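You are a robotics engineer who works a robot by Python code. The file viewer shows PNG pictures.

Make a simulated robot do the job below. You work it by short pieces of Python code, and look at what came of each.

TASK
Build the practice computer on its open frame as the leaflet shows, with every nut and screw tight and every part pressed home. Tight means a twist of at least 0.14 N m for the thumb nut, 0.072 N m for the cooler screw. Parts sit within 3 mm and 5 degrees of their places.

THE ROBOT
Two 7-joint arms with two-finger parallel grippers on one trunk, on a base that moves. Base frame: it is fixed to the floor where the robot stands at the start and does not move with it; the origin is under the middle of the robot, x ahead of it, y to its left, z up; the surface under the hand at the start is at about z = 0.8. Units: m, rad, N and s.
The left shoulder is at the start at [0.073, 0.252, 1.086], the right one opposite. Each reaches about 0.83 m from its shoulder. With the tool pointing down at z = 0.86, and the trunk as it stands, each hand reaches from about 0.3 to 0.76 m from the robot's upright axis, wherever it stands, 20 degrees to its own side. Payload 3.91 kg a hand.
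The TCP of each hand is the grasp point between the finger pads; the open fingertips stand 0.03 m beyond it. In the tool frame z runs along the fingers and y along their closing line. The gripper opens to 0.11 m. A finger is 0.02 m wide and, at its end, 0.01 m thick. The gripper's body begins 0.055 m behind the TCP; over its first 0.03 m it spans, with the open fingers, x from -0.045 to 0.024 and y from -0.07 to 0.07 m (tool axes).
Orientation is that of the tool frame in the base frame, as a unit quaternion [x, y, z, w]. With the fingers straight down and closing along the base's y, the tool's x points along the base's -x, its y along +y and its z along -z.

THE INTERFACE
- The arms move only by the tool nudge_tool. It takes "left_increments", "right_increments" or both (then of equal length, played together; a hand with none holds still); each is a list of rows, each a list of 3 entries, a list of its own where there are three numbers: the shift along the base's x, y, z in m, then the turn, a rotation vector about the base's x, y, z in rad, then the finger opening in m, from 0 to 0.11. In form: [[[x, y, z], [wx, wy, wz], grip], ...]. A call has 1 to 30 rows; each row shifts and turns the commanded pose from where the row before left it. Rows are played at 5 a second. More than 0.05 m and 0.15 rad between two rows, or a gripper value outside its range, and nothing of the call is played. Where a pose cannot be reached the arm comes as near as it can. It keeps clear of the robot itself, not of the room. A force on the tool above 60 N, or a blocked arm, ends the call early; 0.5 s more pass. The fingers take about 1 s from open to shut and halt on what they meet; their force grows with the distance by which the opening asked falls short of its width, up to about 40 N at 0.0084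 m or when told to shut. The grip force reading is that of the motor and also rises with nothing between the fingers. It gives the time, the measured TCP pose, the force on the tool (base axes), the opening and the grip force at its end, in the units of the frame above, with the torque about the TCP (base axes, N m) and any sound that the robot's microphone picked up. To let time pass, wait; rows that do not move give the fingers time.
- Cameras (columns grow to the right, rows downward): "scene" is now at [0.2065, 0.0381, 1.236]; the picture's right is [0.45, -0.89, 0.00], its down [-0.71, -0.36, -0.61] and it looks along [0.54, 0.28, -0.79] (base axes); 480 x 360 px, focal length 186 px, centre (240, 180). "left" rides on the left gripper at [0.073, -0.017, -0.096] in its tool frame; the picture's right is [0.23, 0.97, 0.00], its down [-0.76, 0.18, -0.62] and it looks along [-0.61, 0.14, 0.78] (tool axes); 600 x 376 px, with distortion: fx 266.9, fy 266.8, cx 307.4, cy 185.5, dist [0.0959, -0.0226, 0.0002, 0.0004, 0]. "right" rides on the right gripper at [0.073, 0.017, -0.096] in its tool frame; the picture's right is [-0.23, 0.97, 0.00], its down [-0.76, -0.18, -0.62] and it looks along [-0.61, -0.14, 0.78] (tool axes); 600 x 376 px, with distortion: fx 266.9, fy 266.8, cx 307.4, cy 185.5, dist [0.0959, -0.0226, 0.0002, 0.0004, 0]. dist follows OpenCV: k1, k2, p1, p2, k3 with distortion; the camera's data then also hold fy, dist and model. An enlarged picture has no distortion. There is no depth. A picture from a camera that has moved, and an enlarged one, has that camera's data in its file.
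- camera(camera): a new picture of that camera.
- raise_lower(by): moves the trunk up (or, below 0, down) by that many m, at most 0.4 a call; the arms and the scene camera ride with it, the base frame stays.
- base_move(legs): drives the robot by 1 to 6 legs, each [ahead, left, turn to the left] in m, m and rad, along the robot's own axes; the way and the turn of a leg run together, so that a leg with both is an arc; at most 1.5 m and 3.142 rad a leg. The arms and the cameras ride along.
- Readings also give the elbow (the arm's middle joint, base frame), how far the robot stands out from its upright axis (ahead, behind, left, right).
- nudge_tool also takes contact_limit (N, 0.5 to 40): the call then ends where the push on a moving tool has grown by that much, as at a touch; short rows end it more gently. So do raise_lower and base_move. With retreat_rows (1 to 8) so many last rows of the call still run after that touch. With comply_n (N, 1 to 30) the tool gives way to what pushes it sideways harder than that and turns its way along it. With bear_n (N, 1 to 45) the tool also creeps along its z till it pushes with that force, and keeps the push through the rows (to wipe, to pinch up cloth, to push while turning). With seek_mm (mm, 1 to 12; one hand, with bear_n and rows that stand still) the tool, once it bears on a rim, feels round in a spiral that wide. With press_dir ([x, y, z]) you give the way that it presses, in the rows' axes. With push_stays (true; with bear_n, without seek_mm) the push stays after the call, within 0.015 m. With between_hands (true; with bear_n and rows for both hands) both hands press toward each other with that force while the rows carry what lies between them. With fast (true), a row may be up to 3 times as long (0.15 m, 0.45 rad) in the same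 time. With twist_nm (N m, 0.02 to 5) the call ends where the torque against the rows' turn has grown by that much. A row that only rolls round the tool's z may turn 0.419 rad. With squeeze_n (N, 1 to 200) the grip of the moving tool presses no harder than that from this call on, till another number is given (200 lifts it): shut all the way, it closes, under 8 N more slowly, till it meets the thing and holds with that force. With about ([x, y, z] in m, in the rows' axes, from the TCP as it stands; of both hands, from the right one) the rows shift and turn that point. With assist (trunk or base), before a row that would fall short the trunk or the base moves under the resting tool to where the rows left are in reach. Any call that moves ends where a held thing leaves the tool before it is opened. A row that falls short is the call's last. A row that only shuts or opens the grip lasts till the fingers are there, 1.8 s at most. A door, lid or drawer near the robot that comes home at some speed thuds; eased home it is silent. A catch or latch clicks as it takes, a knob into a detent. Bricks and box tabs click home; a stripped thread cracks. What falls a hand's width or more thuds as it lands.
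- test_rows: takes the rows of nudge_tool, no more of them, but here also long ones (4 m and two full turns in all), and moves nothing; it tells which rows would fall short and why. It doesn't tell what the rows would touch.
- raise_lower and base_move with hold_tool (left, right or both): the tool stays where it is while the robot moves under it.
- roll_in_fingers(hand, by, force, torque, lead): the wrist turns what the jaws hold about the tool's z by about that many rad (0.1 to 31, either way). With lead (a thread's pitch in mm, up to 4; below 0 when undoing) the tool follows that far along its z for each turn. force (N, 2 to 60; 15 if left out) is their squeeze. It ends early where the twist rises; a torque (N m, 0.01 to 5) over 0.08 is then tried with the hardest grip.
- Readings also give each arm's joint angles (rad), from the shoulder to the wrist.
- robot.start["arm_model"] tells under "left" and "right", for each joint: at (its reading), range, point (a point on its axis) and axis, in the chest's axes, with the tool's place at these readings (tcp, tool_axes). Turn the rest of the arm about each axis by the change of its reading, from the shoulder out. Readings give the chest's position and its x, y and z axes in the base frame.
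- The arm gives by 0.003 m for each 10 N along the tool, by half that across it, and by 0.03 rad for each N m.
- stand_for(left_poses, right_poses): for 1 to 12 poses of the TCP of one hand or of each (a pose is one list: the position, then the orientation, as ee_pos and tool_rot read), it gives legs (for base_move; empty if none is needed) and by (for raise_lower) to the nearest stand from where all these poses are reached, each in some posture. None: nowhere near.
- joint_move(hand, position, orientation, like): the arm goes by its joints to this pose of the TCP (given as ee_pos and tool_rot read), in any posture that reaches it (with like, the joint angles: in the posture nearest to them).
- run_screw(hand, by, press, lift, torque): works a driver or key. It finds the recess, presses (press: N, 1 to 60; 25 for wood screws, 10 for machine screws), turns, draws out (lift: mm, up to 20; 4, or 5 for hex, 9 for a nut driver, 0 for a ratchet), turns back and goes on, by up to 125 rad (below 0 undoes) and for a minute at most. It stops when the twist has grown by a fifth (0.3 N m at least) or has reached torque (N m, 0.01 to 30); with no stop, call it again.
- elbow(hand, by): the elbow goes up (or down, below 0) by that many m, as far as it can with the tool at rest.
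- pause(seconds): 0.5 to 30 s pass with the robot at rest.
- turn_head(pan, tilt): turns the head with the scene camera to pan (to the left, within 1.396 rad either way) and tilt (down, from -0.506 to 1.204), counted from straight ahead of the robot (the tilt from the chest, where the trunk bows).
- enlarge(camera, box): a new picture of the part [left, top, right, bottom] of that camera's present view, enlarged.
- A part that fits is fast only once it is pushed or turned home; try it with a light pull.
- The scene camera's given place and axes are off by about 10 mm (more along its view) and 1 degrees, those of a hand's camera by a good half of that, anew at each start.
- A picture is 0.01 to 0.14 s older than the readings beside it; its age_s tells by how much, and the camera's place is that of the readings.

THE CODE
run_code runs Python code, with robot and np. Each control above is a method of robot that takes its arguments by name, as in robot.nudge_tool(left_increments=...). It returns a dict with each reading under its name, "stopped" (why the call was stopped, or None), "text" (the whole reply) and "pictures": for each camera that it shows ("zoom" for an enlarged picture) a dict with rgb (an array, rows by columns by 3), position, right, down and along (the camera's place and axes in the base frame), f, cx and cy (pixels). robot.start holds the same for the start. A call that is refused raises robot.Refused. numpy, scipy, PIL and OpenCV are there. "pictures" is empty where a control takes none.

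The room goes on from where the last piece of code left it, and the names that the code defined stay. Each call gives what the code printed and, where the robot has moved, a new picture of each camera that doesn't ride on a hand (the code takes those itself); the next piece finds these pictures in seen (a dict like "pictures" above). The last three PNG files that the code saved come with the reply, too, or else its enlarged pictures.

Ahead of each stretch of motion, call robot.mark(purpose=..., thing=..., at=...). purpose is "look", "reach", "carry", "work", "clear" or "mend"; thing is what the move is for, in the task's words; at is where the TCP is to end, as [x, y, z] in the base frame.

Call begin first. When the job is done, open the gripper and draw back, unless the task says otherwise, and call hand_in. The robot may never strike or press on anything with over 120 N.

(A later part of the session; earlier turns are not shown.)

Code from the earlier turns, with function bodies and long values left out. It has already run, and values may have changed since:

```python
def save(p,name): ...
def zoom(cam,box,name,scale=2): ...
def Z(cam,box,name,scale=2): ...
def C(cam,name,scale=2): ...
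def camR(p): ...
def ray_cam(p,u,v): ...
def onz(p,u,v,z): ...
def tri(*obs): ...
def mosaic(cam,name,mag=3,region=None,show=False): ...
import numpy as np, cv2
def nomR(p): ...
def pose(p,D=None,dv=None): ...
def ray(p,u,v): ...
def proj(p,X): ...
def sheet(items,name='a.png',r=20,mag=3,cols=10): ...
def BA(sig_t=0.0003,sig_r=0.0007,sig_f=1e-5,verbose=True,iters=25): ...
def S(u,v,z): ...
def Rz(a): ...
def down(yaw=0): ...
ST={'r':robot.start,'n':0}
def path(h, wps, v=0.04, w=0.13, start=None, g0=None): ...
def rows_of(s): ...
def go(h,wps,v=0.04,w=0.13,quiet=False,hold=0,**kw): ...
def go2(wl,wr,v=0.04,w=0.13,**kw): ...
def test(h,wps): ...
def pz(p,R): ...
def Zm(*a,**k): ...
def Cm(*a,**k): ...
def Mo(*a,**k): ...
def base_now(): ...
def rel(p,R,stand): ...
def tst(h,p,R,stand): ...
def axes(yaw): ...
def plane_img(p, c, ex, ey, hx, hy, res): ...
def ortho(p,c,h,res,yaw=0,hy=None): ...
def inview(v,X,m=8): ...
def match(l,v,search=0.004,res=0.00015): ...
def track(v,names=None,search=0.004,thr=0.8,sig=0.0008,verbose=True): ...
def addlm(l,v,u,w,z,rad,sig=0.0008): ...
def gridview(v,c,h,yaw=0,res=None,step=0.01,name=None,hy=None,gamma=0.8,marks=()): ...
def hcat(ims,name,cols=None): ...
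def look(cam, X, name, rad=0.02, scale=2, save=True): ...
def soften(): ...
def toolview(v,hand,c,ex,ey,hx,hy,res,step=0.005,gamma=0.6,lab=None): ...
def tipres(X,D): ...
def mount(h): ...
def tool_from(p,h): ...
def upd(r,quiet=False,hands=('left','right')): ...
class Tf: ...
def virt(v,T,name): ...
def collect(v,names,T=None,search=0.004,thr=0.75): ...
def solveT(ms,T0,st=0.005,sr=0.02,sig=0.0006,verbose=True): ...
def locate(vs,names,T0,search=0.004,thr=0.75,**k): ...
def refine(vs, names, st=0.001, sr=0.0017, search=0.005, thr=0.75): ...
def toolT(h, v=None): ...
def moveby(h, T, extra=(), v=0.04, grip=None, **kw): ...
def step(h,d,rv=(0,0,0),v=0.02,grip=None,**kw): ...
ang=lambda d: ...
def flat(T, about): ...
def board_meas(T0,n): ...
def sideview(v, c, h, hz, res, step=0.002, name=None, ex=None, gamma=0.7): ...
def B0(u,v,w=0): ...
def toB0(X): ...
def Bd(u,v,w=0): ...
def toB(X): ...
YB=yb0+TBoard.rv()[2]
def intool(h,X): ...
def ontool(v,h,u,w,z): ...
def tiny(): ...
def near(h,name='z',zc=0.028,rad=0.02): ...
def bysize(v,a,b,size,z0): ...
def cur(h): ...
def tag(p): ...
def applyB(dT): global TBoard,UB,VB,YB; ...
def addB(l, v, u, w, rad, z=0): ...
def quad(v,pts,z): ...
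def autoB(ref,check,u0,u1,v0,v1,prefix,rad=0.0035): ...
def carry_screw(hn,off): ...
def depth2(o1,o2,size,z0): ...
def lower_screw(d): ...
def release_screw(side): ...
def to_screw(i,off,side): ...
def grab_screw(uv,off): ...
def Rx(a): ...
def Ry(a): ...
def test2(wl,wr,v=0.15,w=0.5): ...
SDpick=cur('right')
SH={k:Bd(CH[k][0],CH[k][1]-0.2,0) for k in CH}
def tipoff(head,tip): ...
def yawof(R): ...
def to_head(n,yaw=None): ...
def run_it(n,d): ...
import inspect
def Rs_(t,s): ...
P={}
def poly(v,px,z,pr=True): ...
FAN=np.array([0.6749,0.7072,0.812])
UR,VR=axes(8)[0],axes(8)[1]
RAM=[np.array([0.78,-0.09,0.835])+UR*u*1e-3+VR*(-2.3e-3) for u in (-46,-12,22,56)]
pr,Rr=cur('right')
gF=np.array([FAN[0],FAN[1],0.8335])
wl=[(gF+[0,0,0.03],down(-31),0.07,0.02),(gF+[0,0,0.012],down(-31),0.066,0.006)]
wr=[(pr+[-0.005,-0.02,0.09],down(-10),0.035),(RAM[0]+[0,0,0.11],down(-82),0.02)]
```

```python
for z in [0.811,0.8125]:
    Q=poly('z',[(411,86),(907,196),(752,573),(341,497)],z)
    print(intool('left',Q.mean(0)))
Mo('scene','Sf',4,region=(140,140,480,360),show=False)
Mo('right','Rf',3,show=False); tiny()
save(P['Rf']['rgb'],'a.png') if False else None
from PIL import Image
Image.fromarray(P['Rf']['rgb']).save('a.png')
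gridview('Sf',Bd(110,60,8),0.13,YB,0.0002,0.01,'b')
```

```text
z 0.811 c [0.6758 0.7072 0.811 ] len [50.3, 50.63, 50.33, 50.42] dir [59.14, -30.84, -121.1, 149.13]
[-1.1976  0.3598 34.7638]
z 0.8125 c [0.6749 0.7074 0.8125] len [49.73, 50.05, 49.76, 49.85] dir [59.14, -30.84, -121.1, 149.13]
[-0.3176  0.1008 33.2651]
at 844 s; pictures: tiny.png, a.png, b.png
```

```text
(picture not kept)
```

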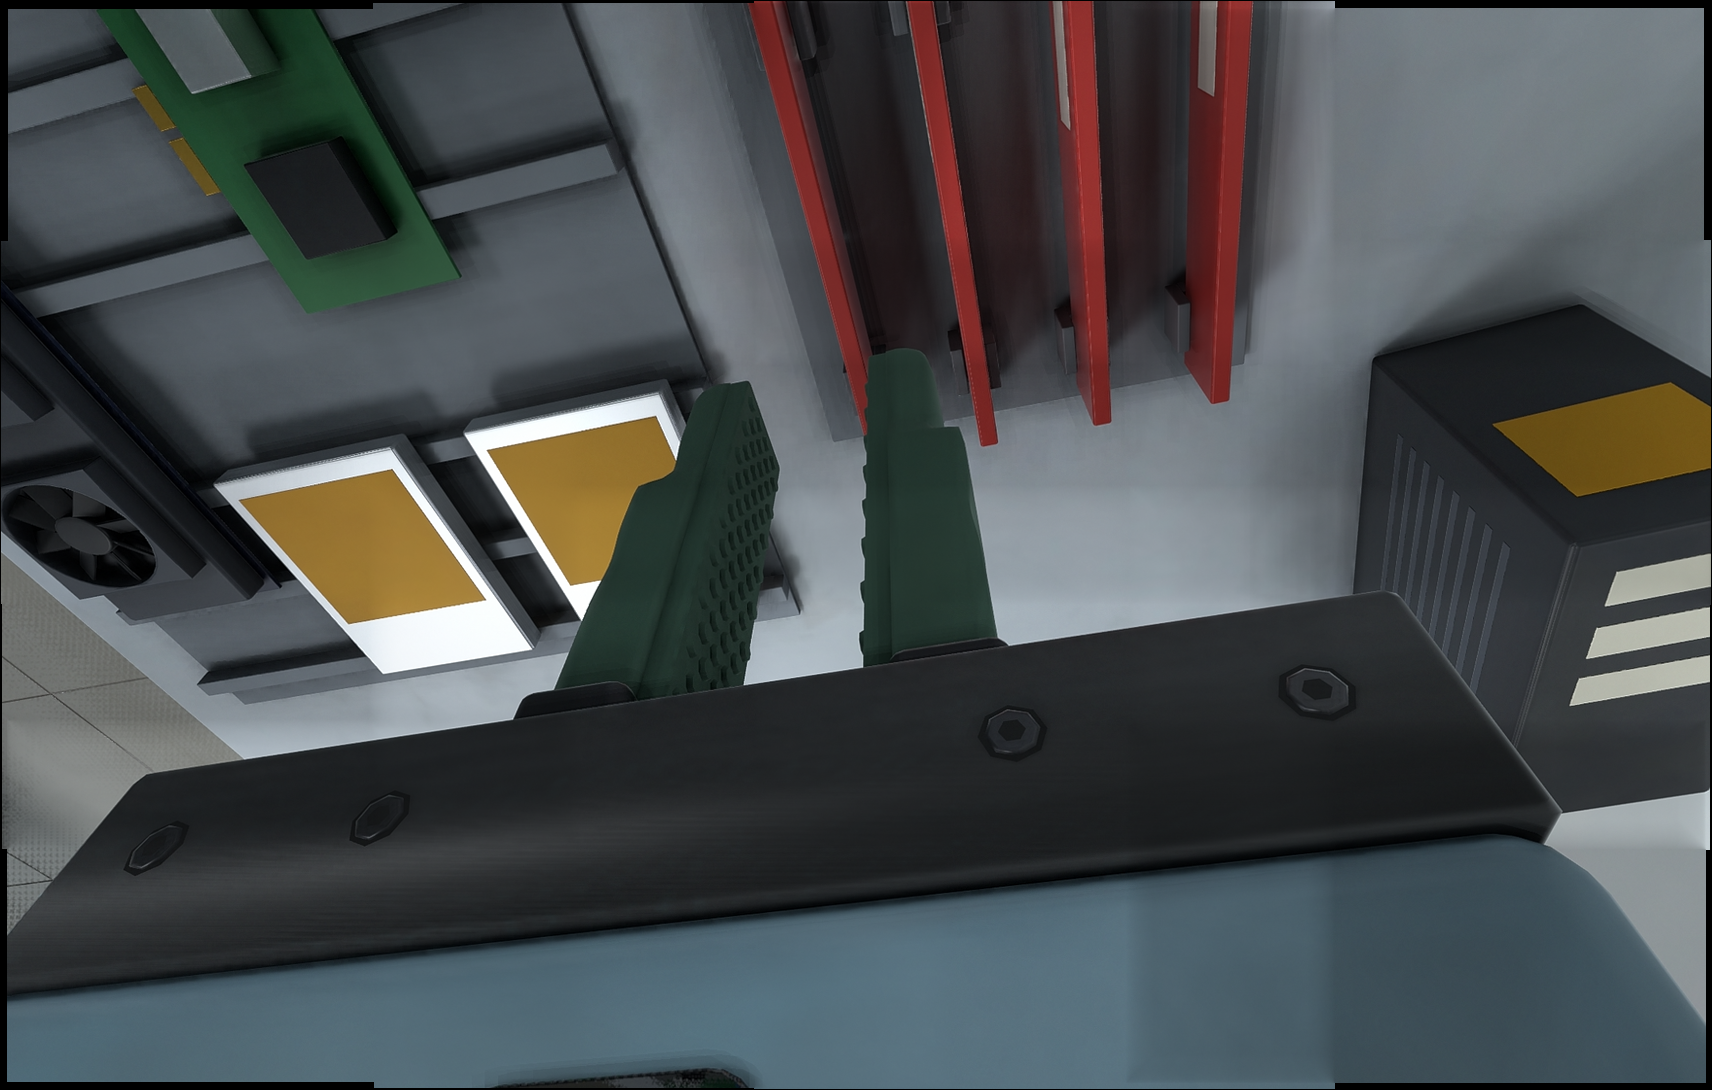

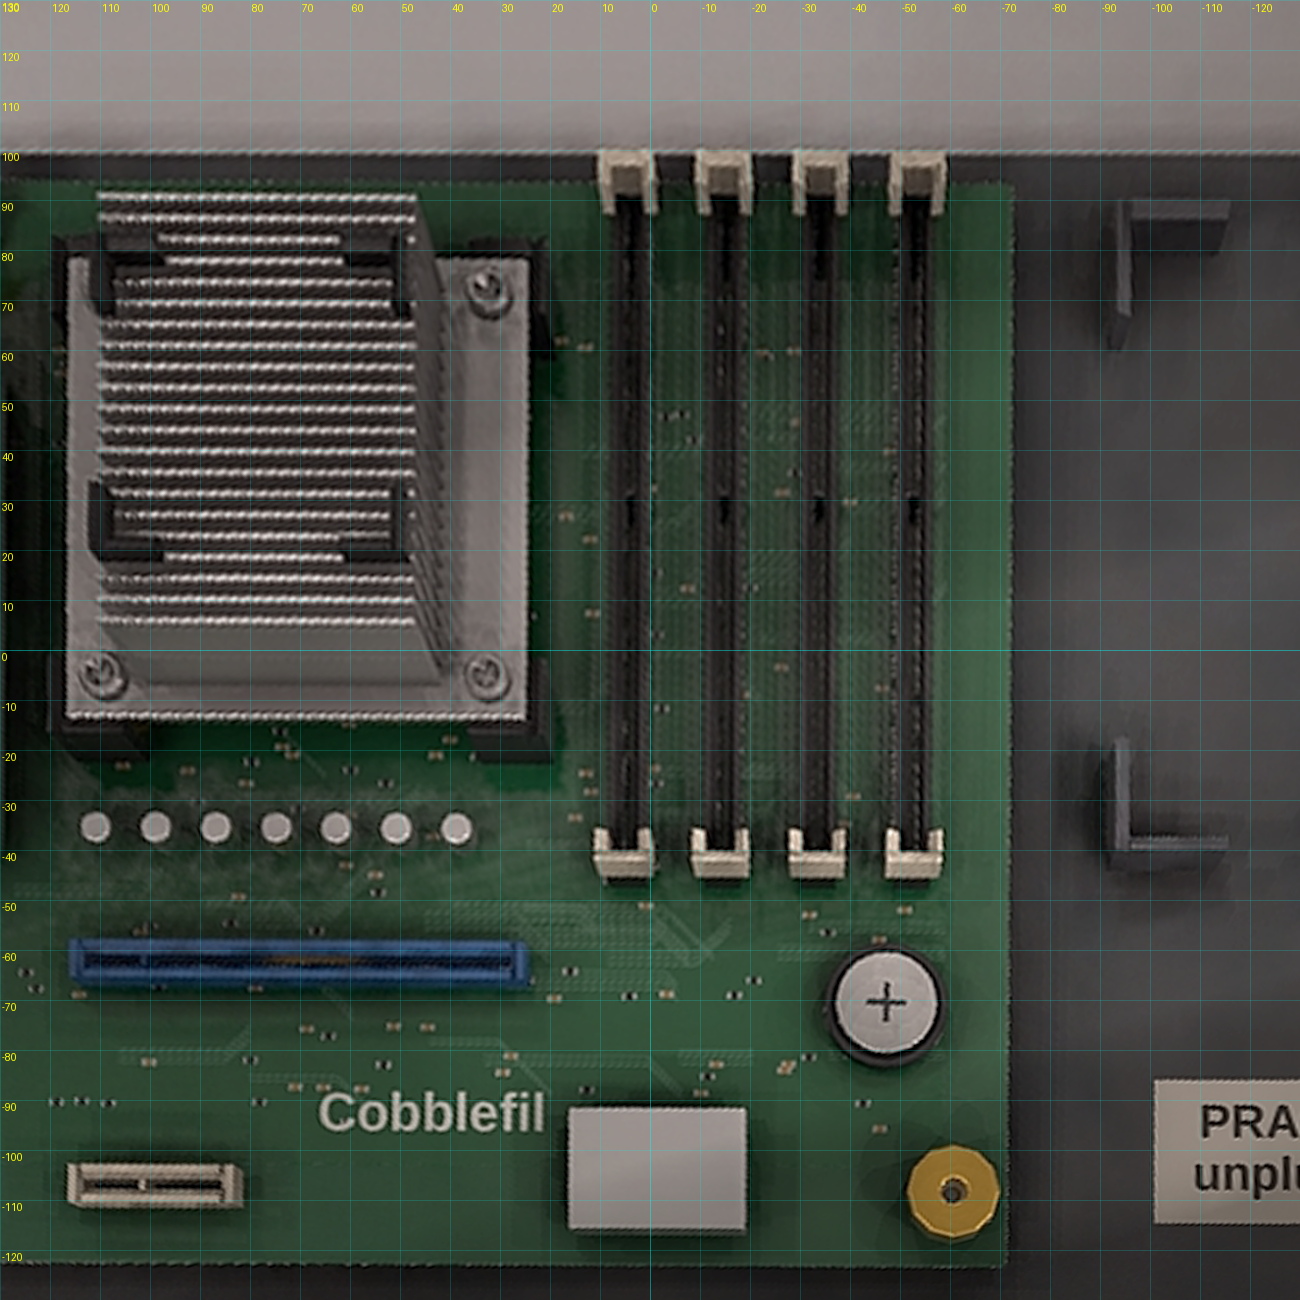

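```python
robot.mark(purpose='reach',thing='fan',at=gF.tolist())
step('left',[0.0002,0,-0.012],rv=(0,0,-0.1),v=0.006,grip=0.06)
step('left',[0,0,0],grip=0.0,squeeze_n=30)
pl,Rl=cur('left')
CC=Bd(139.1,128.8,0); hov=np.array([CC[0],CC[1],0.918])
wl=[(pl+[0,0,0.02],None,None,0.01),(pl+[-0.02,-0.04,0.09],down(-27),None),(hov+[0.015,0.03,0.025],down(7),None),(hov,down(YB),None,0.012)]
print(test('left',wl))
if 0.045<ST['r']['left_width']<0.052:
    robot.mark(purpose='carry',thing='fan',at=hov.tolist())
    go('left',wl); near('left','z',0.035,0.05); look('scene',CC+[0,0,0.055],'zs',0.04)
```

```text
t=845.6 stopped=None
 left p=[0.6758 0.7072 0.8328] rv=[ -0.17   0.03 -30.94] w=0.0598 ff=0.0 F=[-0.1  0.2  0.1] M=[0.03 0.   0.01]
 err [ 1.  -0.4 -1. ] [-0.04 -0.04 -0.03]
t=846.4 stopped=None
 left p=[0.6758 0.7071 0.8329] rv=[ -0.14   0.02 -30.93] w=0.0488 ff=27.8 F=[ 0.2 -0.6 -0.1] M=[ 0.    0.   -0.01]
 >> left_mean force: [0.07, 0.22, 0.27] | right_mean force: [-0.11, -0.23, -0.17]
 err [-0.  -0.1  0.1] [ 0.02 -0.02  0.  ]
every row is in reach
t=850.5 stopped=None
 left p=[0.4979 0.3367 0.9192] rv=[ 0.01 -0.04 10.44] w=0.0488 ff=27.5 F=[ 1.  -0.1 -0.2] M=[ 0.02 -0.01  0.01]
 err [-1.5  0.7  1.2] [ 0.01 -0.04 -0.13]
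at 850 s; pictures: scene, z.png, zs.png
```

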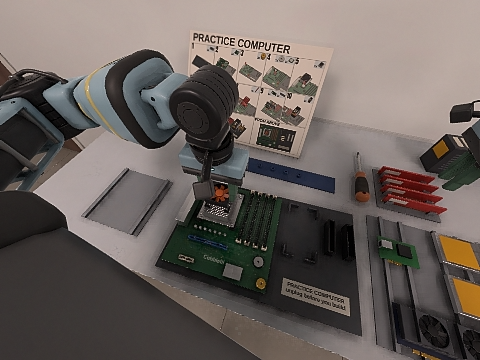

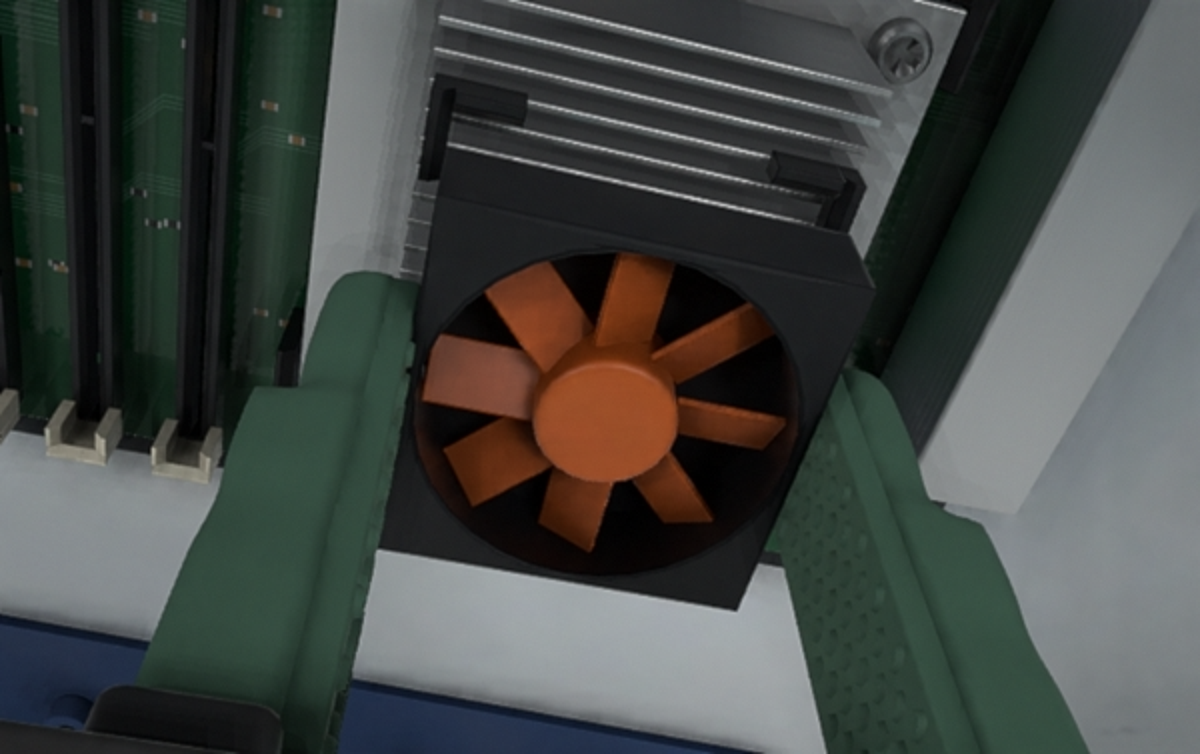

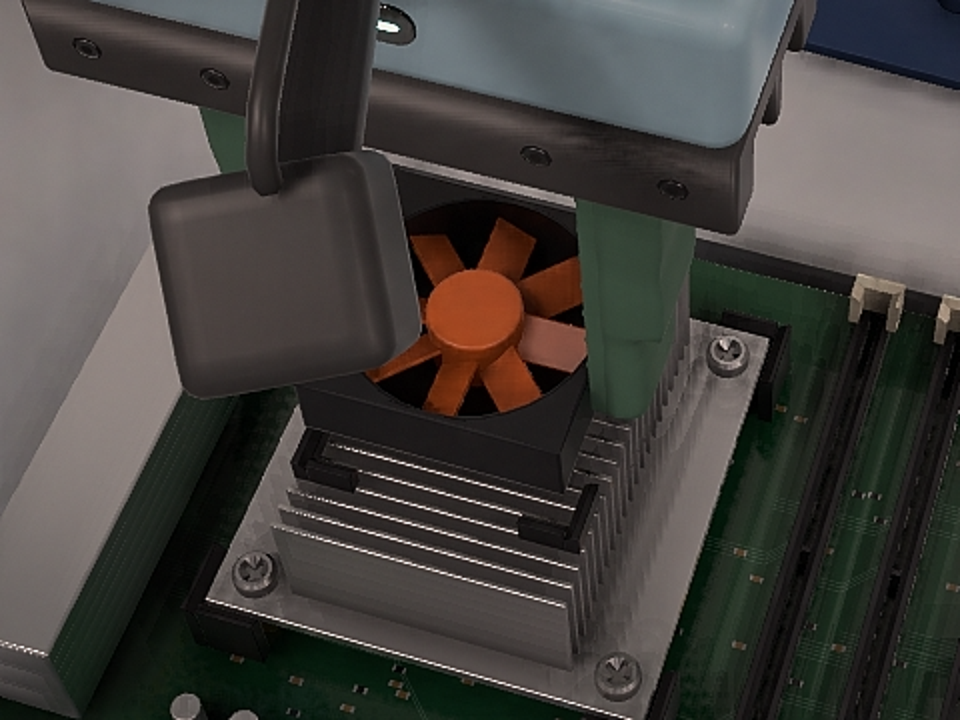

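```python
def lighten(v,name,g=0.5):
    Image.fromarray((255*(np.asarray(P[v]['rgb'])/255.)**g).astype(np.uint8)).save(name+'.png')
look('left',Bd(139.1-25,128.8,52),'z2',0.022,save=False); lighten('z2','a')
look('scene',Bd(139.1-25,128.8,52),'zs',0.025,save=False); lighten('zs','b')
Tl_=toolT('left')
for zt in (0.0200,0.0210):
    Q=np.array([ontool('z','left',*q,zt) for q in [(437,196),(875,289),(738,610)]]); print([intool('left',q) for q in Q],np.linalg.norm(Q[0]-Q[1]),np.linalg.norm(Q[2]-Q[1]))
```

```text
[array([ 25.702 , -24.7356,  20.    ]), array([25.8455, 24.3331, 20.    ]), array([-23.6068,  24.6183,  20.    ])] 0.049068873871569024 0.04945313359829669
[array([ 25.2711, -24.7561,  21.    ]), array([25.4159, 24.7333, 21.    ]), array([-24.4604,  25.0209,  21.    ])] 0.049489533691829006 0.04987708761740059
at 850 s; pictures: a.png, b.png
```

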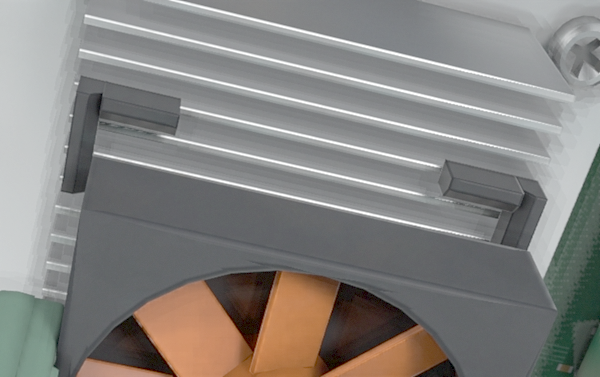

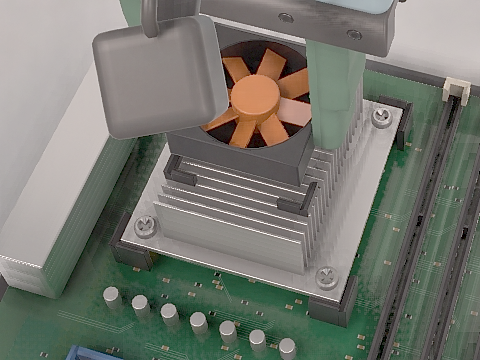

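```python
def it(h,X): return intool(h,X).round(2)
for z in (0.863,0.865,0.867):
    Q=[onz('z2',*q,z) for q in [(80,76),(538,180),(182,97),(446,160)]]
    print(z,[it('left',q) for q in Q], np.linalg.norm(Q[0]-Q[1]))
s_=onz('z',905,58,0.8405); print('screw',it('left',s_),toB(s_), toB(SH['nl']))
print('CC',it('left',Bd(139.1,128.8,42.4)))
Q=[ontool('z2','left',*q,0.0364) for q in [(93,155),(530,251)]]; print([it('left',q) for q in Q])
```

```text
0.863 [array([ 29.77, -33.61,  56.22]), array([29.91, -5.95, 56.22]), array([ 29.92, -27.58,  56.22]), array([ 29.83, -11.6 ,  56.22])] 0.027659587004269175
0.865 [array([ 30.37, -33.46,  54.22]), array([30.51, -6.16, 54.22]), array([ 30.52, -27.51,  54.22]), array([ 30.44, -11.74,  54.22])] 0.027297631688192242
0.867 [array([ 30.98, -33.31,  52.22]), array([31.12, -6.38, 52.22]), array([ 31.13, -27.45,  52.22]), array([ 31.04, -11.88,  52.22])] 0.0269356763721153
screw [36.65 37.8  78.72] [101.2153 167.6346  17.8537] [101.8597 166.4633  23.0537]
CC [-1.34 -0.95 54.2 ]
[array([ 31.98, -30.95,  36.4 ]), array([32.18, -7.57, 36.4 ])]
at 850 s; pictures: none, as the robot has not moved
```

```python
print({k:(np.shape(v) if k=='rgb' else v) for k,v in P['z2'].items() if k in('rgb','f','cx','cy','scale','s','sc')}, list(P['z2'].keys()))
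def lighten(v,name,g=0.5,s=2):
    im=Image.fromarray((255*(np.asarray(P[v]['rgb'])/255.)**g).astype(np.uint8)); im.resize((im.width*s,im.height*s),Image.BICUBIC).save(name+'.png')
lighten('z2','a')
for z in (0.863,0.865,0.867):
    Q=[onz('z2',2*q[0]+.5,2*q[1]+.5,z) for q in [(80,76),(538,180),(182,97),(446,160)]]
    print(z,[it('left',q) for q in Q], np.linalg.norm(Q[0]-Q[1]))
Q=[ontool('z2','left',2*q[0]+.5,2*q[1]+.5,0.0364) for q in [(93,155),(530,251)]]; print([it('left',q) for q in Q])
```

```text
{'f': 1251.9, 'cx': 216.7, 'cy': 552.8, 'rgb': (377, 600, 3), 'scale': 2} ['position', 'right', 'down', 'along', 'f', 'cx', 'cy', 'age_s', 'rgb', 'scale', 'cam', 'im', 'st', 'R0']
0.863 [array([ 26.47, -28.32,  56.22]), array([26.6 , 29.75, 56.23]), array([ 26.75, -15.94,  56.22]), array([26.47, 17.65, 56.23])] 0.05807402033821457
0.865 [array([ 27.12, -28.24,  54.22]), array([27.25, 29.07, 54.23]), array([ 27.4 , -16.02,  54.22]), array([27.12, 17.13, 54.22])] 0.05731405959172435
0.867 [array([ 27.77, -28.16,  52.22]), array([27.9 , 28.39, 52.23]), array([ 28.04, -16.1 ,  52.22]), array([27.77, 16.61, 52.22])] 0.05655409884523408
[array([ 24.94, -24.88,  36.4 ]), array([25.02, 25.22, 36.4 ])]
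at 850 s; pictures: a.png
```

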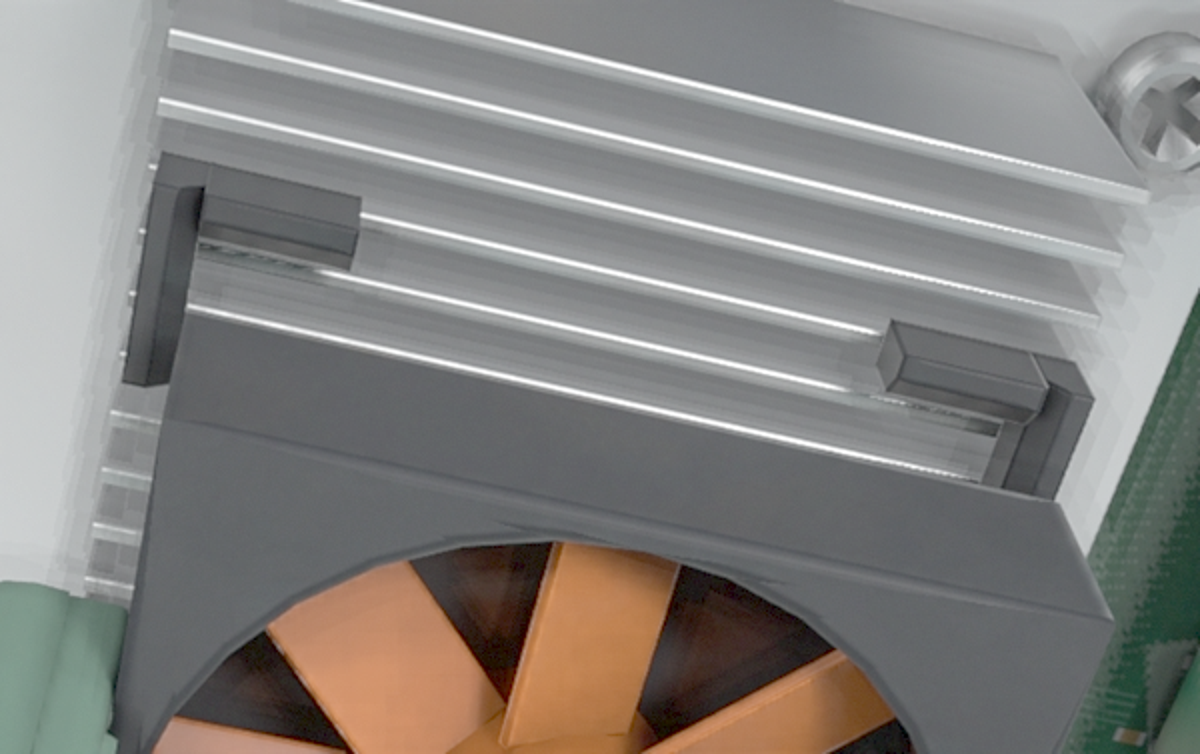

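```python
pl,Rl=cur('left'); dd=Rl.apply([-0.00145,0.00025,0])
robot.mark(purpose='carry',thing='fan',at=(pl+dd-[0,0,0.0178]).tolist())
go('left',[(pl+dd-[0,0,0.006],down(YB),None,0.003),(pl+dd-[0,0,0.021],None,None,0.003)],contact_limit=4)
near('left','z',0.035,0.05); look('scene',CC+[0,0,0.055],'zs',0.04)
```

```text
t=852.2 stopped=stopped in row 6 (left hand): the force on the tool changed by as much as was asked; the commanded pose now lies on the row's line, as far along as the tool got
 left p=[0.4997 0.3366 0.9076] rv=[-0.03  0.07 10.38] w=0.0488 ff=27.3 F=[0.3 0.4 0.4] M=[-0.04 -0.01  0.  ]
 >> stopped in row 6 (left hand): the force on the tool changed by as much as was asked; the commanded pose now lies on the row's line, as far along as the tool got
 err [ 0.4 -0.6  9.4] [-0.04  0.06 -0.19]
at 852 s; pictures: scene, z.png, zs.png
```

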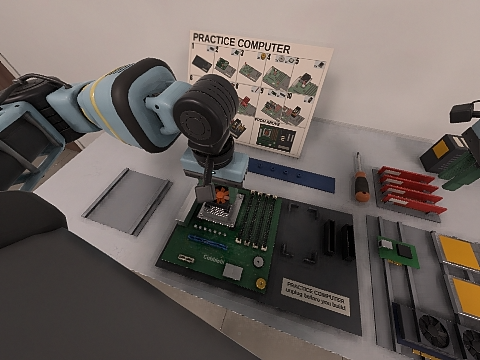

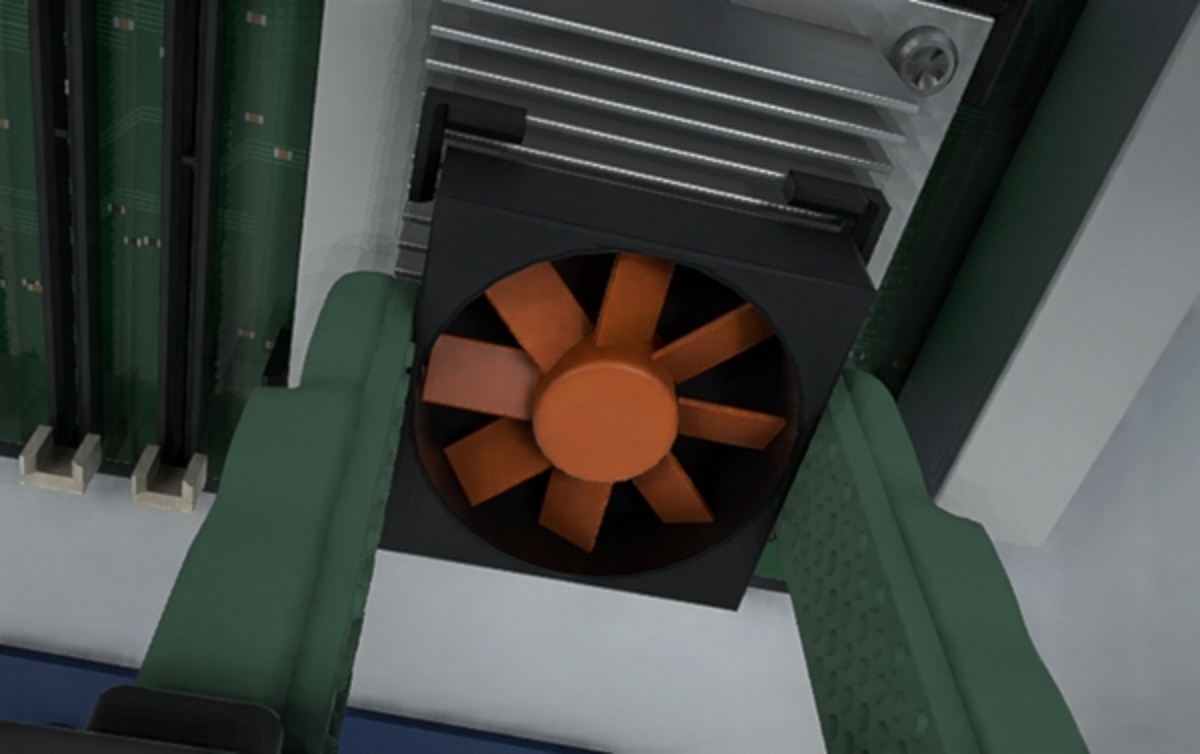

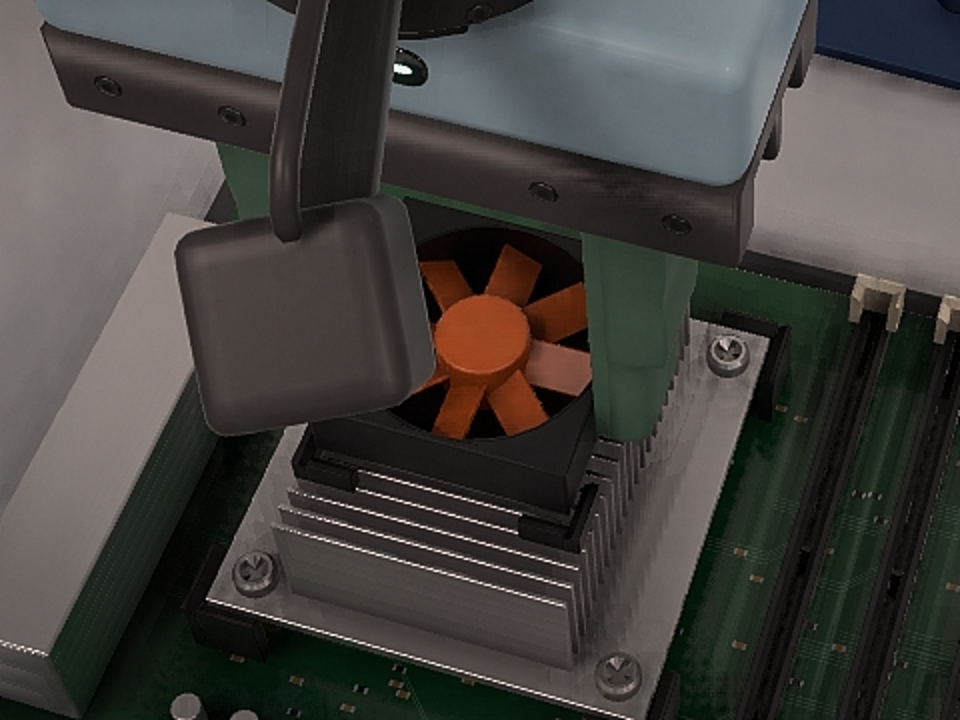

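```python
look('left',Bd(139.1-25,128.8,48),'z2',0.022,save=False); lighten('z2','a')
look('scene',Bd(139.1-25,128.8,48),'zs',0.012,save=False); lighten('zs','b')
```

```text
at 852 s; pictures: a.png, b.png
```

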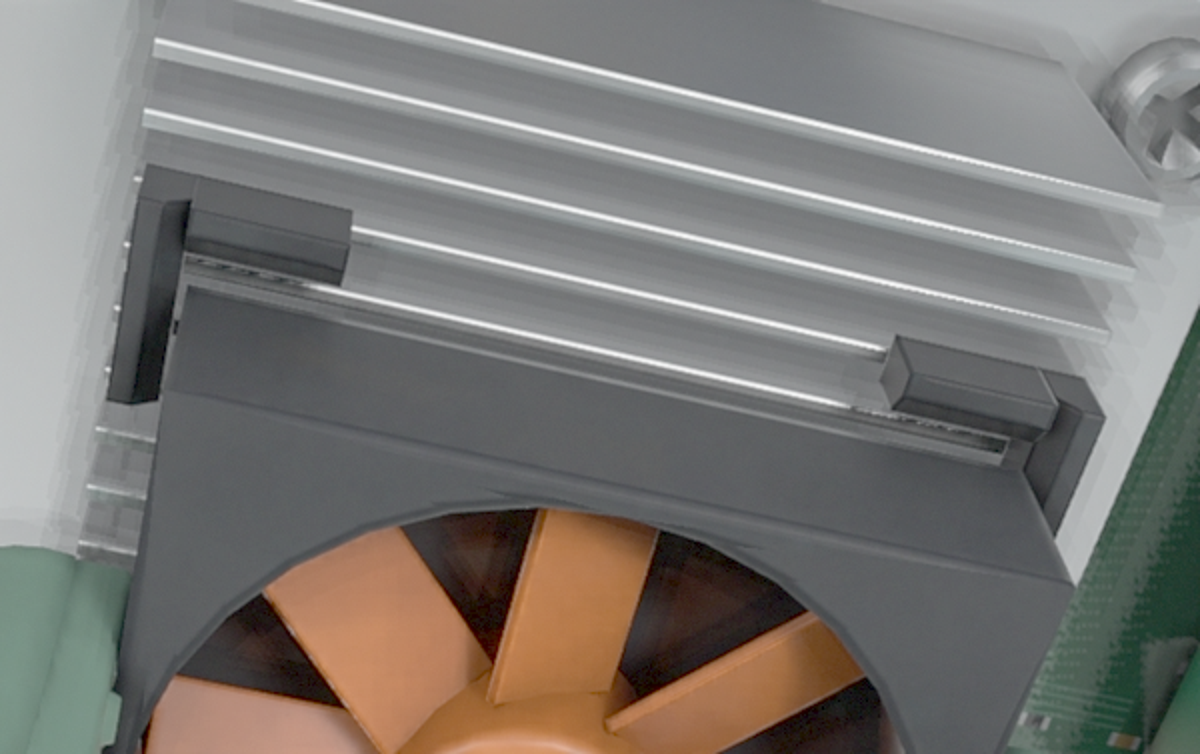

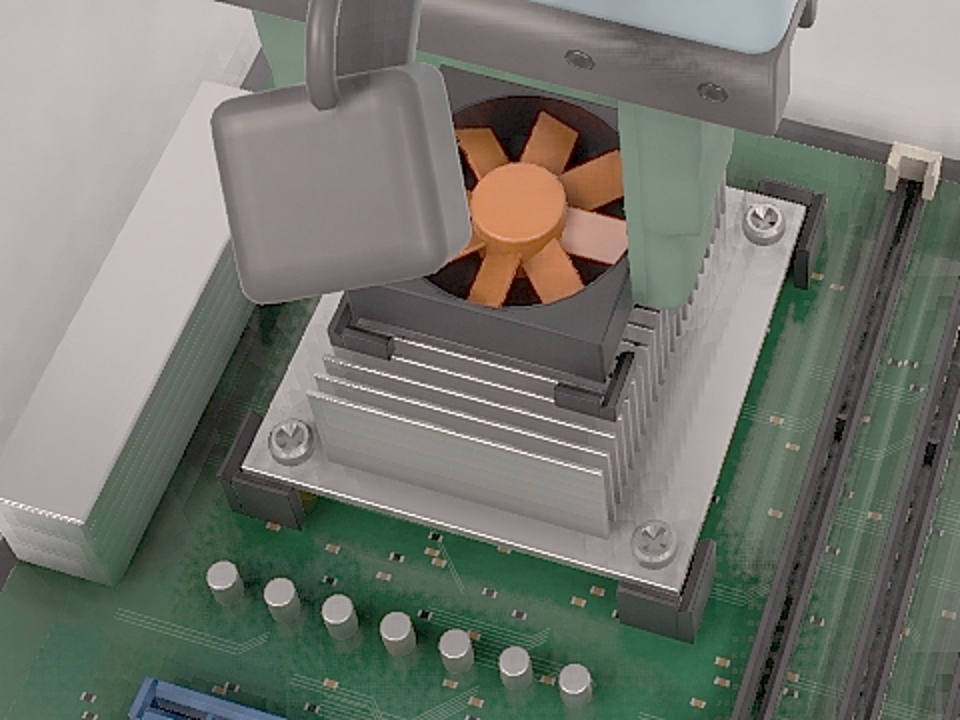

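```python
for z in (0.863,0.864,0.865,0.866):
    Q=[onz('z2',*q,z) for q in [(148,164),(1086,378),(352,211),(897,335)]]
    print(z,[it('left',q) for q in Q], np.linalg.norm(Q[0]-Q[1]))
for z in (0.868,0.869,0.870,0.871):
    Q=[onz('z2',*q,z) for q in [(137,197),(1104,416),(348,246),(908,373),(343,285),(890,409)]]
    print(z,[it('left',q) for q in Q], np.linalg.norm(Q[0]-Q[1]))
Q=[ontool('z2','left',*q,0.0364) for q in [(186,286),(1022,471)]]; print([it('left',q) for q in Q])
```

```text
0.863 [array([ 28.46, -28.44,  44.66]), array([28.45, 29.68, 44.64]), array([ 28.43, -16.33,  44.66]), array([28.44, 17.45, 44.64])] 0.05811957066979709
0.864 [array([ 28.8 , -28.4 ,  43.67]), array([28.78, 29.31, 43.64]), array([ 28.77, -16.37,  43.66]), array([28.78, 17.17, 43.64])] 0.05770844333123732
0.865 [array([ 29.13, -28.36,  42.67]), array([29.12, 28.94, 42.64]), array([ 29.1 , -16.41,  42.66]), array([29.12, 16.89, 42.64])] 0.0572973159926776
0.866 [array([ 29.47, -28.31,  41.67]), array([29.46, 28.57, 41.64]), array([ 29.44, -16.45,  41.66]), array([29.45, 16.61, 41.64])] 0.056886188654117896
0.868 [array([ 28.18, -28.56,  39.66]), array([28.15, 29.8 , 39.64]), array([ 28.11, -16.36,  39.66]), array([28.08, 17.46, 39.64]), array([ 25.82, -16.18,  39.66]), array([25.72, 17.18, 39.64])] 0.058353267674662236
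0.869 [array([ 28.53, -28.51,  38.66]), array([28.5 , 29.42, 38.64]), array([ 28.46, -16.4 ,  38.66]), array([28.43, 17.17, 38.64]), array([ 26.19, -16.22,  38.66]), array([26.09, 16.89, 38.64])] 0.0579253522228998
0.87 [array([ 28.88, -28.46,  37.67]), array([28.85, 29.03, 37.64]), array([ 28.81, -16.44,  37.66]), array([28.78, 16.88, 37.64]), array([ 26.56, -16.27,  37.66]), array([26.46, 16.6 , 37.64])] 0.05749743677113731
0.871 [array([ 29.23, -28.42,  36.67]), array([29.2 , 28.65, 36.64]), array([ 29.16, -16.49,  36.66]), array([29.13, 16.59, 36.64]), array([ 26.93, -16.32,  36.66]), array([26.83, 16.31, 36.64])] 0.057069521319374865
[array([ 24.99, -24.96,  36.4 ]), array([25.  , 25.17, 36.4 ])]
at 852 s; pictures: none, as the robot has not moved
```

```python
pl,Rl=cur('left'); dd=Rl.apply([0.0004,0.0002,0])
robot.mark(purpose='work',thing='fan',at=(pl+dd-[0,0,0.0062]).tolist())
r=upd(robot.nudge_tool(left_increments=[[[dd[0],dd[1],0],[0,0,0],0.0]]+[[[0,0,0],[0,0,0],0.0]]*7,bear_n=15),hands=('left',))
print(r['text'][-400:])
look('left',Bd(139.1-25,128.8,48),'z2',0.022,save=False); lighten('z2','a')
look('scene',Bd(139.1-25,128.8,48),'zs',0.012,save=False); lighten('zs','b')
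```

```text
t=854.0 stopped=None
 left p=[0.4986 0.3365 0.9024] rv=[ 0.01  0.04 10.43] w=0.0488 ff=27.9 F=[-2.8  0.  15. ] M=[-0.03  0.14  0.03]
 >> left_mean force: [-3.56, -0.04, 11.7] | right_mean force: [0.05, 0.02, -0.05] | heard: snap
elbow: [0.4632, -0.2419, 1.1239]
left joints allow a turn about the tool's z of: [4.538, -1.396]
trunk travel left (down, up): [-0.355, 0.159]
robot x, y, heading: [0.1004, 0.1666, -0.003]
stands out: [0.694, 0.306, 0.534, 0.48]
chest position: [0.1544, 0.1694, 1.1016]
chest axes: [[0.8631, -0.003, -0.505], [0.0037, 1.0, 0.0003], [0.505, -0.0021, 0.8631]]
head pan, tilt: [0.471, 0.918]
heard: snap
at 854 s; pictures: scene, a.png, b.png
```

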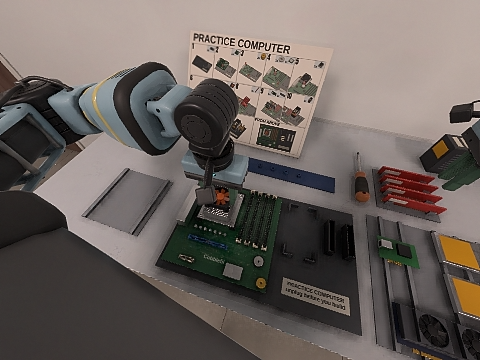

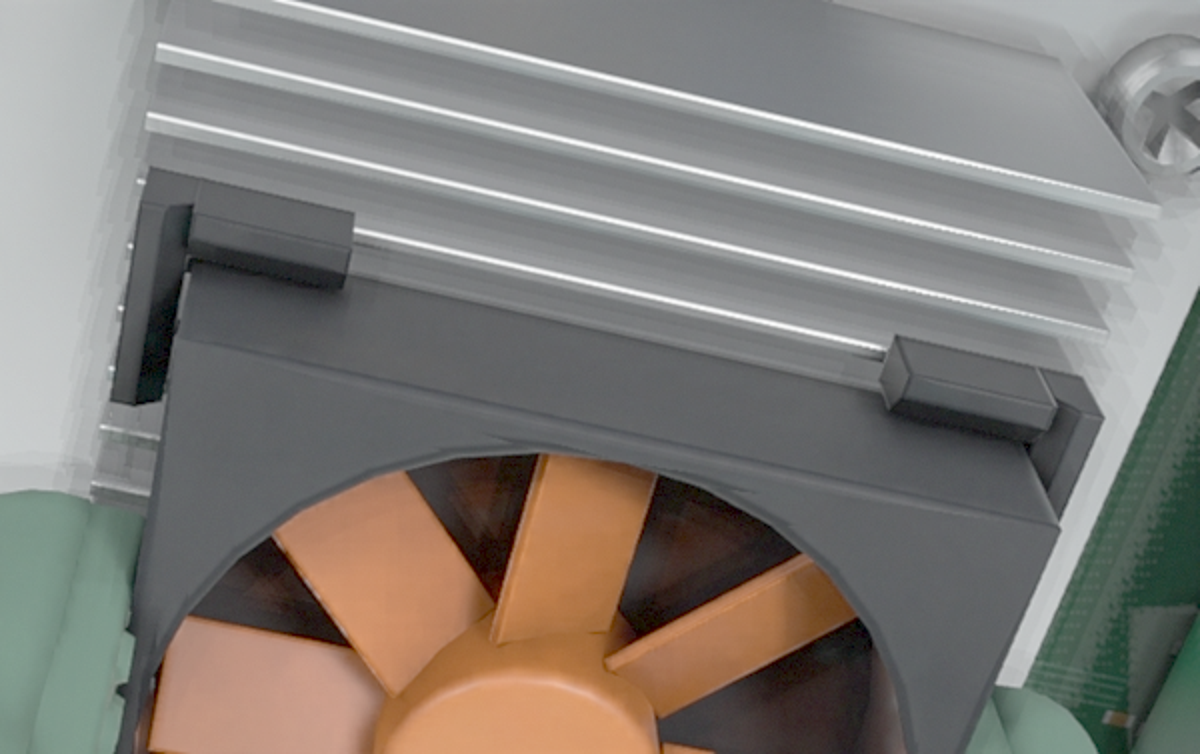

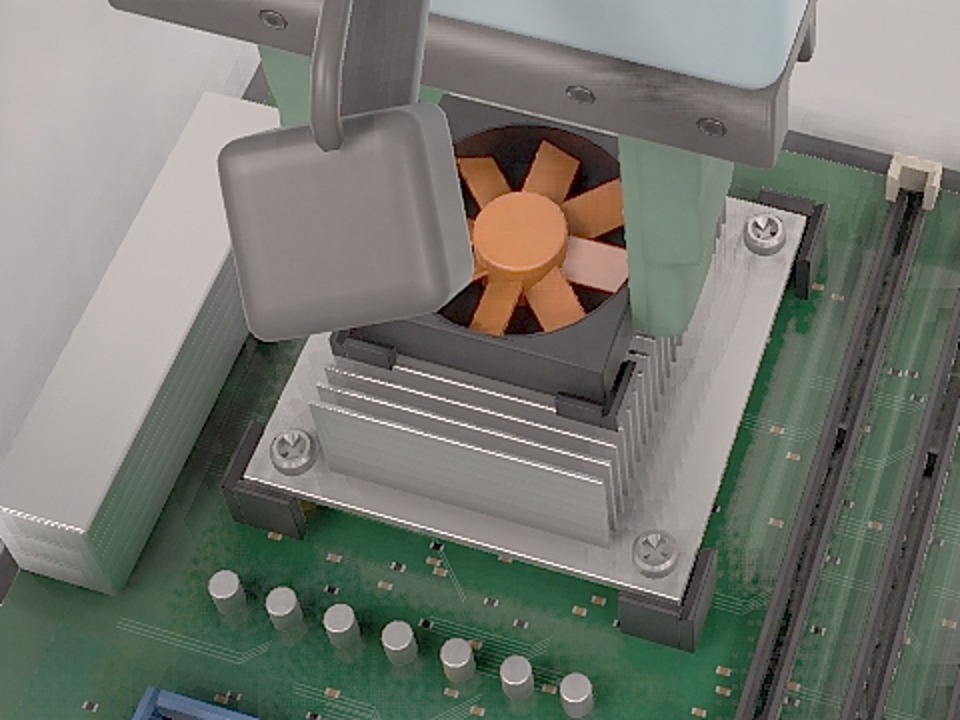

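```python
pl,Rl=cur('left')
robot.mark(purpose='work',thing='fan',at=pl.tolist())
r=step('left',[0,0,0.0015],v=0.00075,hold=2)
print(ST['r']['text'][-200:])
```

```text
t=854.9 stopped=None
 left p=[0.4986 0.3365 0.9024] rv=[ 0.    0.04 10.43] w=0.0488 ff=28.2 F=[-3.2 -0.9 11.7] M=[-0.02  0.13 -0.04]
 >> left_mean force: [-2.79, -0.61, 11.32] | right_mean force: [-0.24, 0.1, -0.05]
 err [ 0.  -0.  -1.5] [-0.    0.01  0.  ]
ands out: [0.694, 0.306, 0.534, 0.48]
chest position: [0.1545, 0.1695, 1.1016]
chest axes: [[0.8631, -0.0031, -0.5051], [0.0037, 1.0, 0.0002], [0.5051, -0.0021, 0.8631]]
head pan, tilt: [0.471, 0.918]
at 855 s; pictures: scene
```

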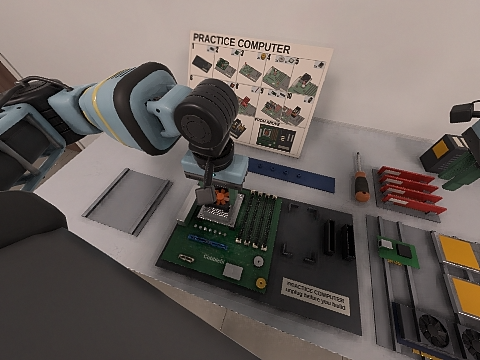

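```python
r=step('left',[0.0004,0,0.0052],v=0.0015,hold=2)
```

```text
t=856.2 stopped=None
 left p=[0.4986 0.3365 0.9025] rv=[ 0.01  0.1  10.43] w=0.0488 ff=28.1 F=[-3.1 -1.3 -2.4] M=[-0.02 -0.01  0.01]
 >> left_mean force: [-2.76, -1.46, -2.68] | right_mean force: [-0.44, -0.17, 0.12]
 err [-0.4  0.  -5.2] [0.   0.05 0.  ]
at 856 s; pictures: scene
```

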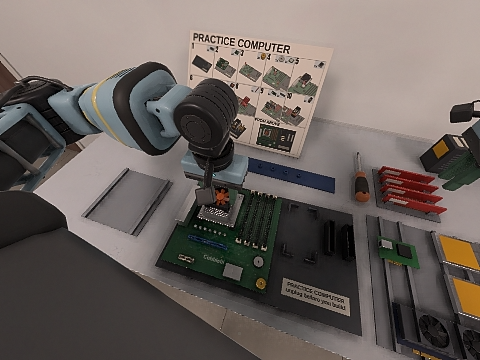

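```python
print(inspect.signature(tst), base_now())
# PSU measure
Mo('scene','Sg',5,region=(400,110,480,200),show=False); tiny()
Image.fromarray(P['Sg']['rgb']).save('a.png')
def q4(p,R): return list(map(float,p))+list(map(float,R.as_quat()))
for nm,rp in [('psu',[q4([0.96,-0.21,0.90],down(-77)),q4([0.96,-0.21,0.95],down(-77)),q4([0.54,0.13,0.92],down(YB))]),
              ('psu tilt',[q4([0.96,-0.21,0.90],down(103)),q4([0.54,0.13,0.92],down(YB+180))]),
              ('gpu',[q4([0.45,-0.16,0.85],down(-82)),q4([0.59,-0.07,0.84],down(8))])]:
    print(nm,robot.stand_for(right_poses=rp)['text'])
for x in (0.45,0.35,0.3,0.25,0.2,0.15,0.1):
    print(x,test('right',[(np.array([0.5,-0.2,0.95]),Rx(60)*down(-90),None),(np.array([0.45,0.12,0.76]),Rx(90)*down(-90),None),(np.array([x,0.12,0.76]),Rx(90)*down(-90),None)])[:330])
```

```text
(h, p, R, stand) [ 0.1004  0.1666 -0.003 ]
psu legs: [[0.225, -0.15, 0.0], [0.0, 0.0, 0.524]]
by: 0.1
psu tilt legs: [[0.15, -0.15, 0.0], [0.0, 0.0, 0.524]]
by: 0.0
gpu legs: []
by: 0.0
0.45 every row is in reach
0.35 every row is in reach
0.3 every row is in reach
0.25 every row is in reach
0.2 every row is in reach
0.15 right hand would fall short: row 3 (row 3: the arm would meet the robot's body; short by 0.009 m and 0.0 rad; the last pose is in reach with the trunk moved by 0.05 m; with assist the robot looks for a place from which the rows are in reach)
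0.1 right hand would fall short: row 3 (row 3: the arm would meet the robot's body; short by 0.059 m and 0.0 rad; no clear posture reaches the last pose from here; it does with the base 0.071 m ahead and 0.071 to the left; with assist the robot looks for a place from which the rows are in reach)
at 856 s; pictures: scene, tiny.png, a.png
```

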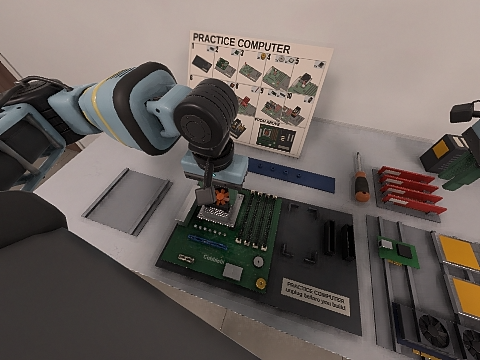

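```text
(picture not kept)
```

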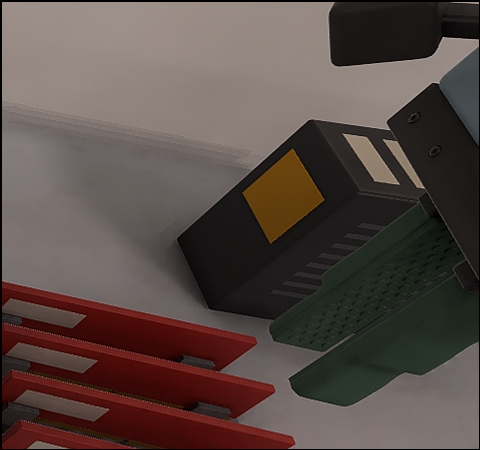

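```python
print(P['Sg'].get('scale'),P['Rf'].get('scale'))
for nm,a_,b_ in [('nl bot',(1375,357),(213,310)),('nl top',(1578,545),(357,190)),('fl bot',(1582,305),(178,240))]:
    print(nm,tri(('Rf',*a_),('Sg',*b_)))
print('ram ends',[onz('Rf',*q,0.835).round(4) for q in [(989,444),(1102,423),(1220,402)]])
print([tri(('Rf',*a_),('Sg',*b_)) for a_,b_ in [((1102,423),(273,388)),((1220,402),(256,340)),((989,444),(293,440))]])
```

```text
1 1
nl bot (array([ 0.9048, -0.1558,  0.8023]), array([0.0011, 0.0011]))
nl top (array([ 0.9016, -0.152 ,  0.903 ]), array([0.0002, 0.0002]))
fl bot (array([ 0.9636, -0.1414,  0.8025]), array([0.0004, 0.0004]))
ram ends [array([ 0.7756, -0.1581,  0.835 ]), array([ 0.8093, -0.1532,  0.835 ]), array([ 0.8432, -0.1485,  0.835 ])]
[(array([ 0.8084, -0.1515,  0.838 ]), array([0.0002, 0.0002])), (array([ 0.8415, -0.1465,  0.8388]), array([0.0002, 0.0002])), (array([ 0.7753, -0.1569,  0.8375]), array([0.0003, 0.0003]))]
at 856 s; pictures: none, as the robot has not moved
```

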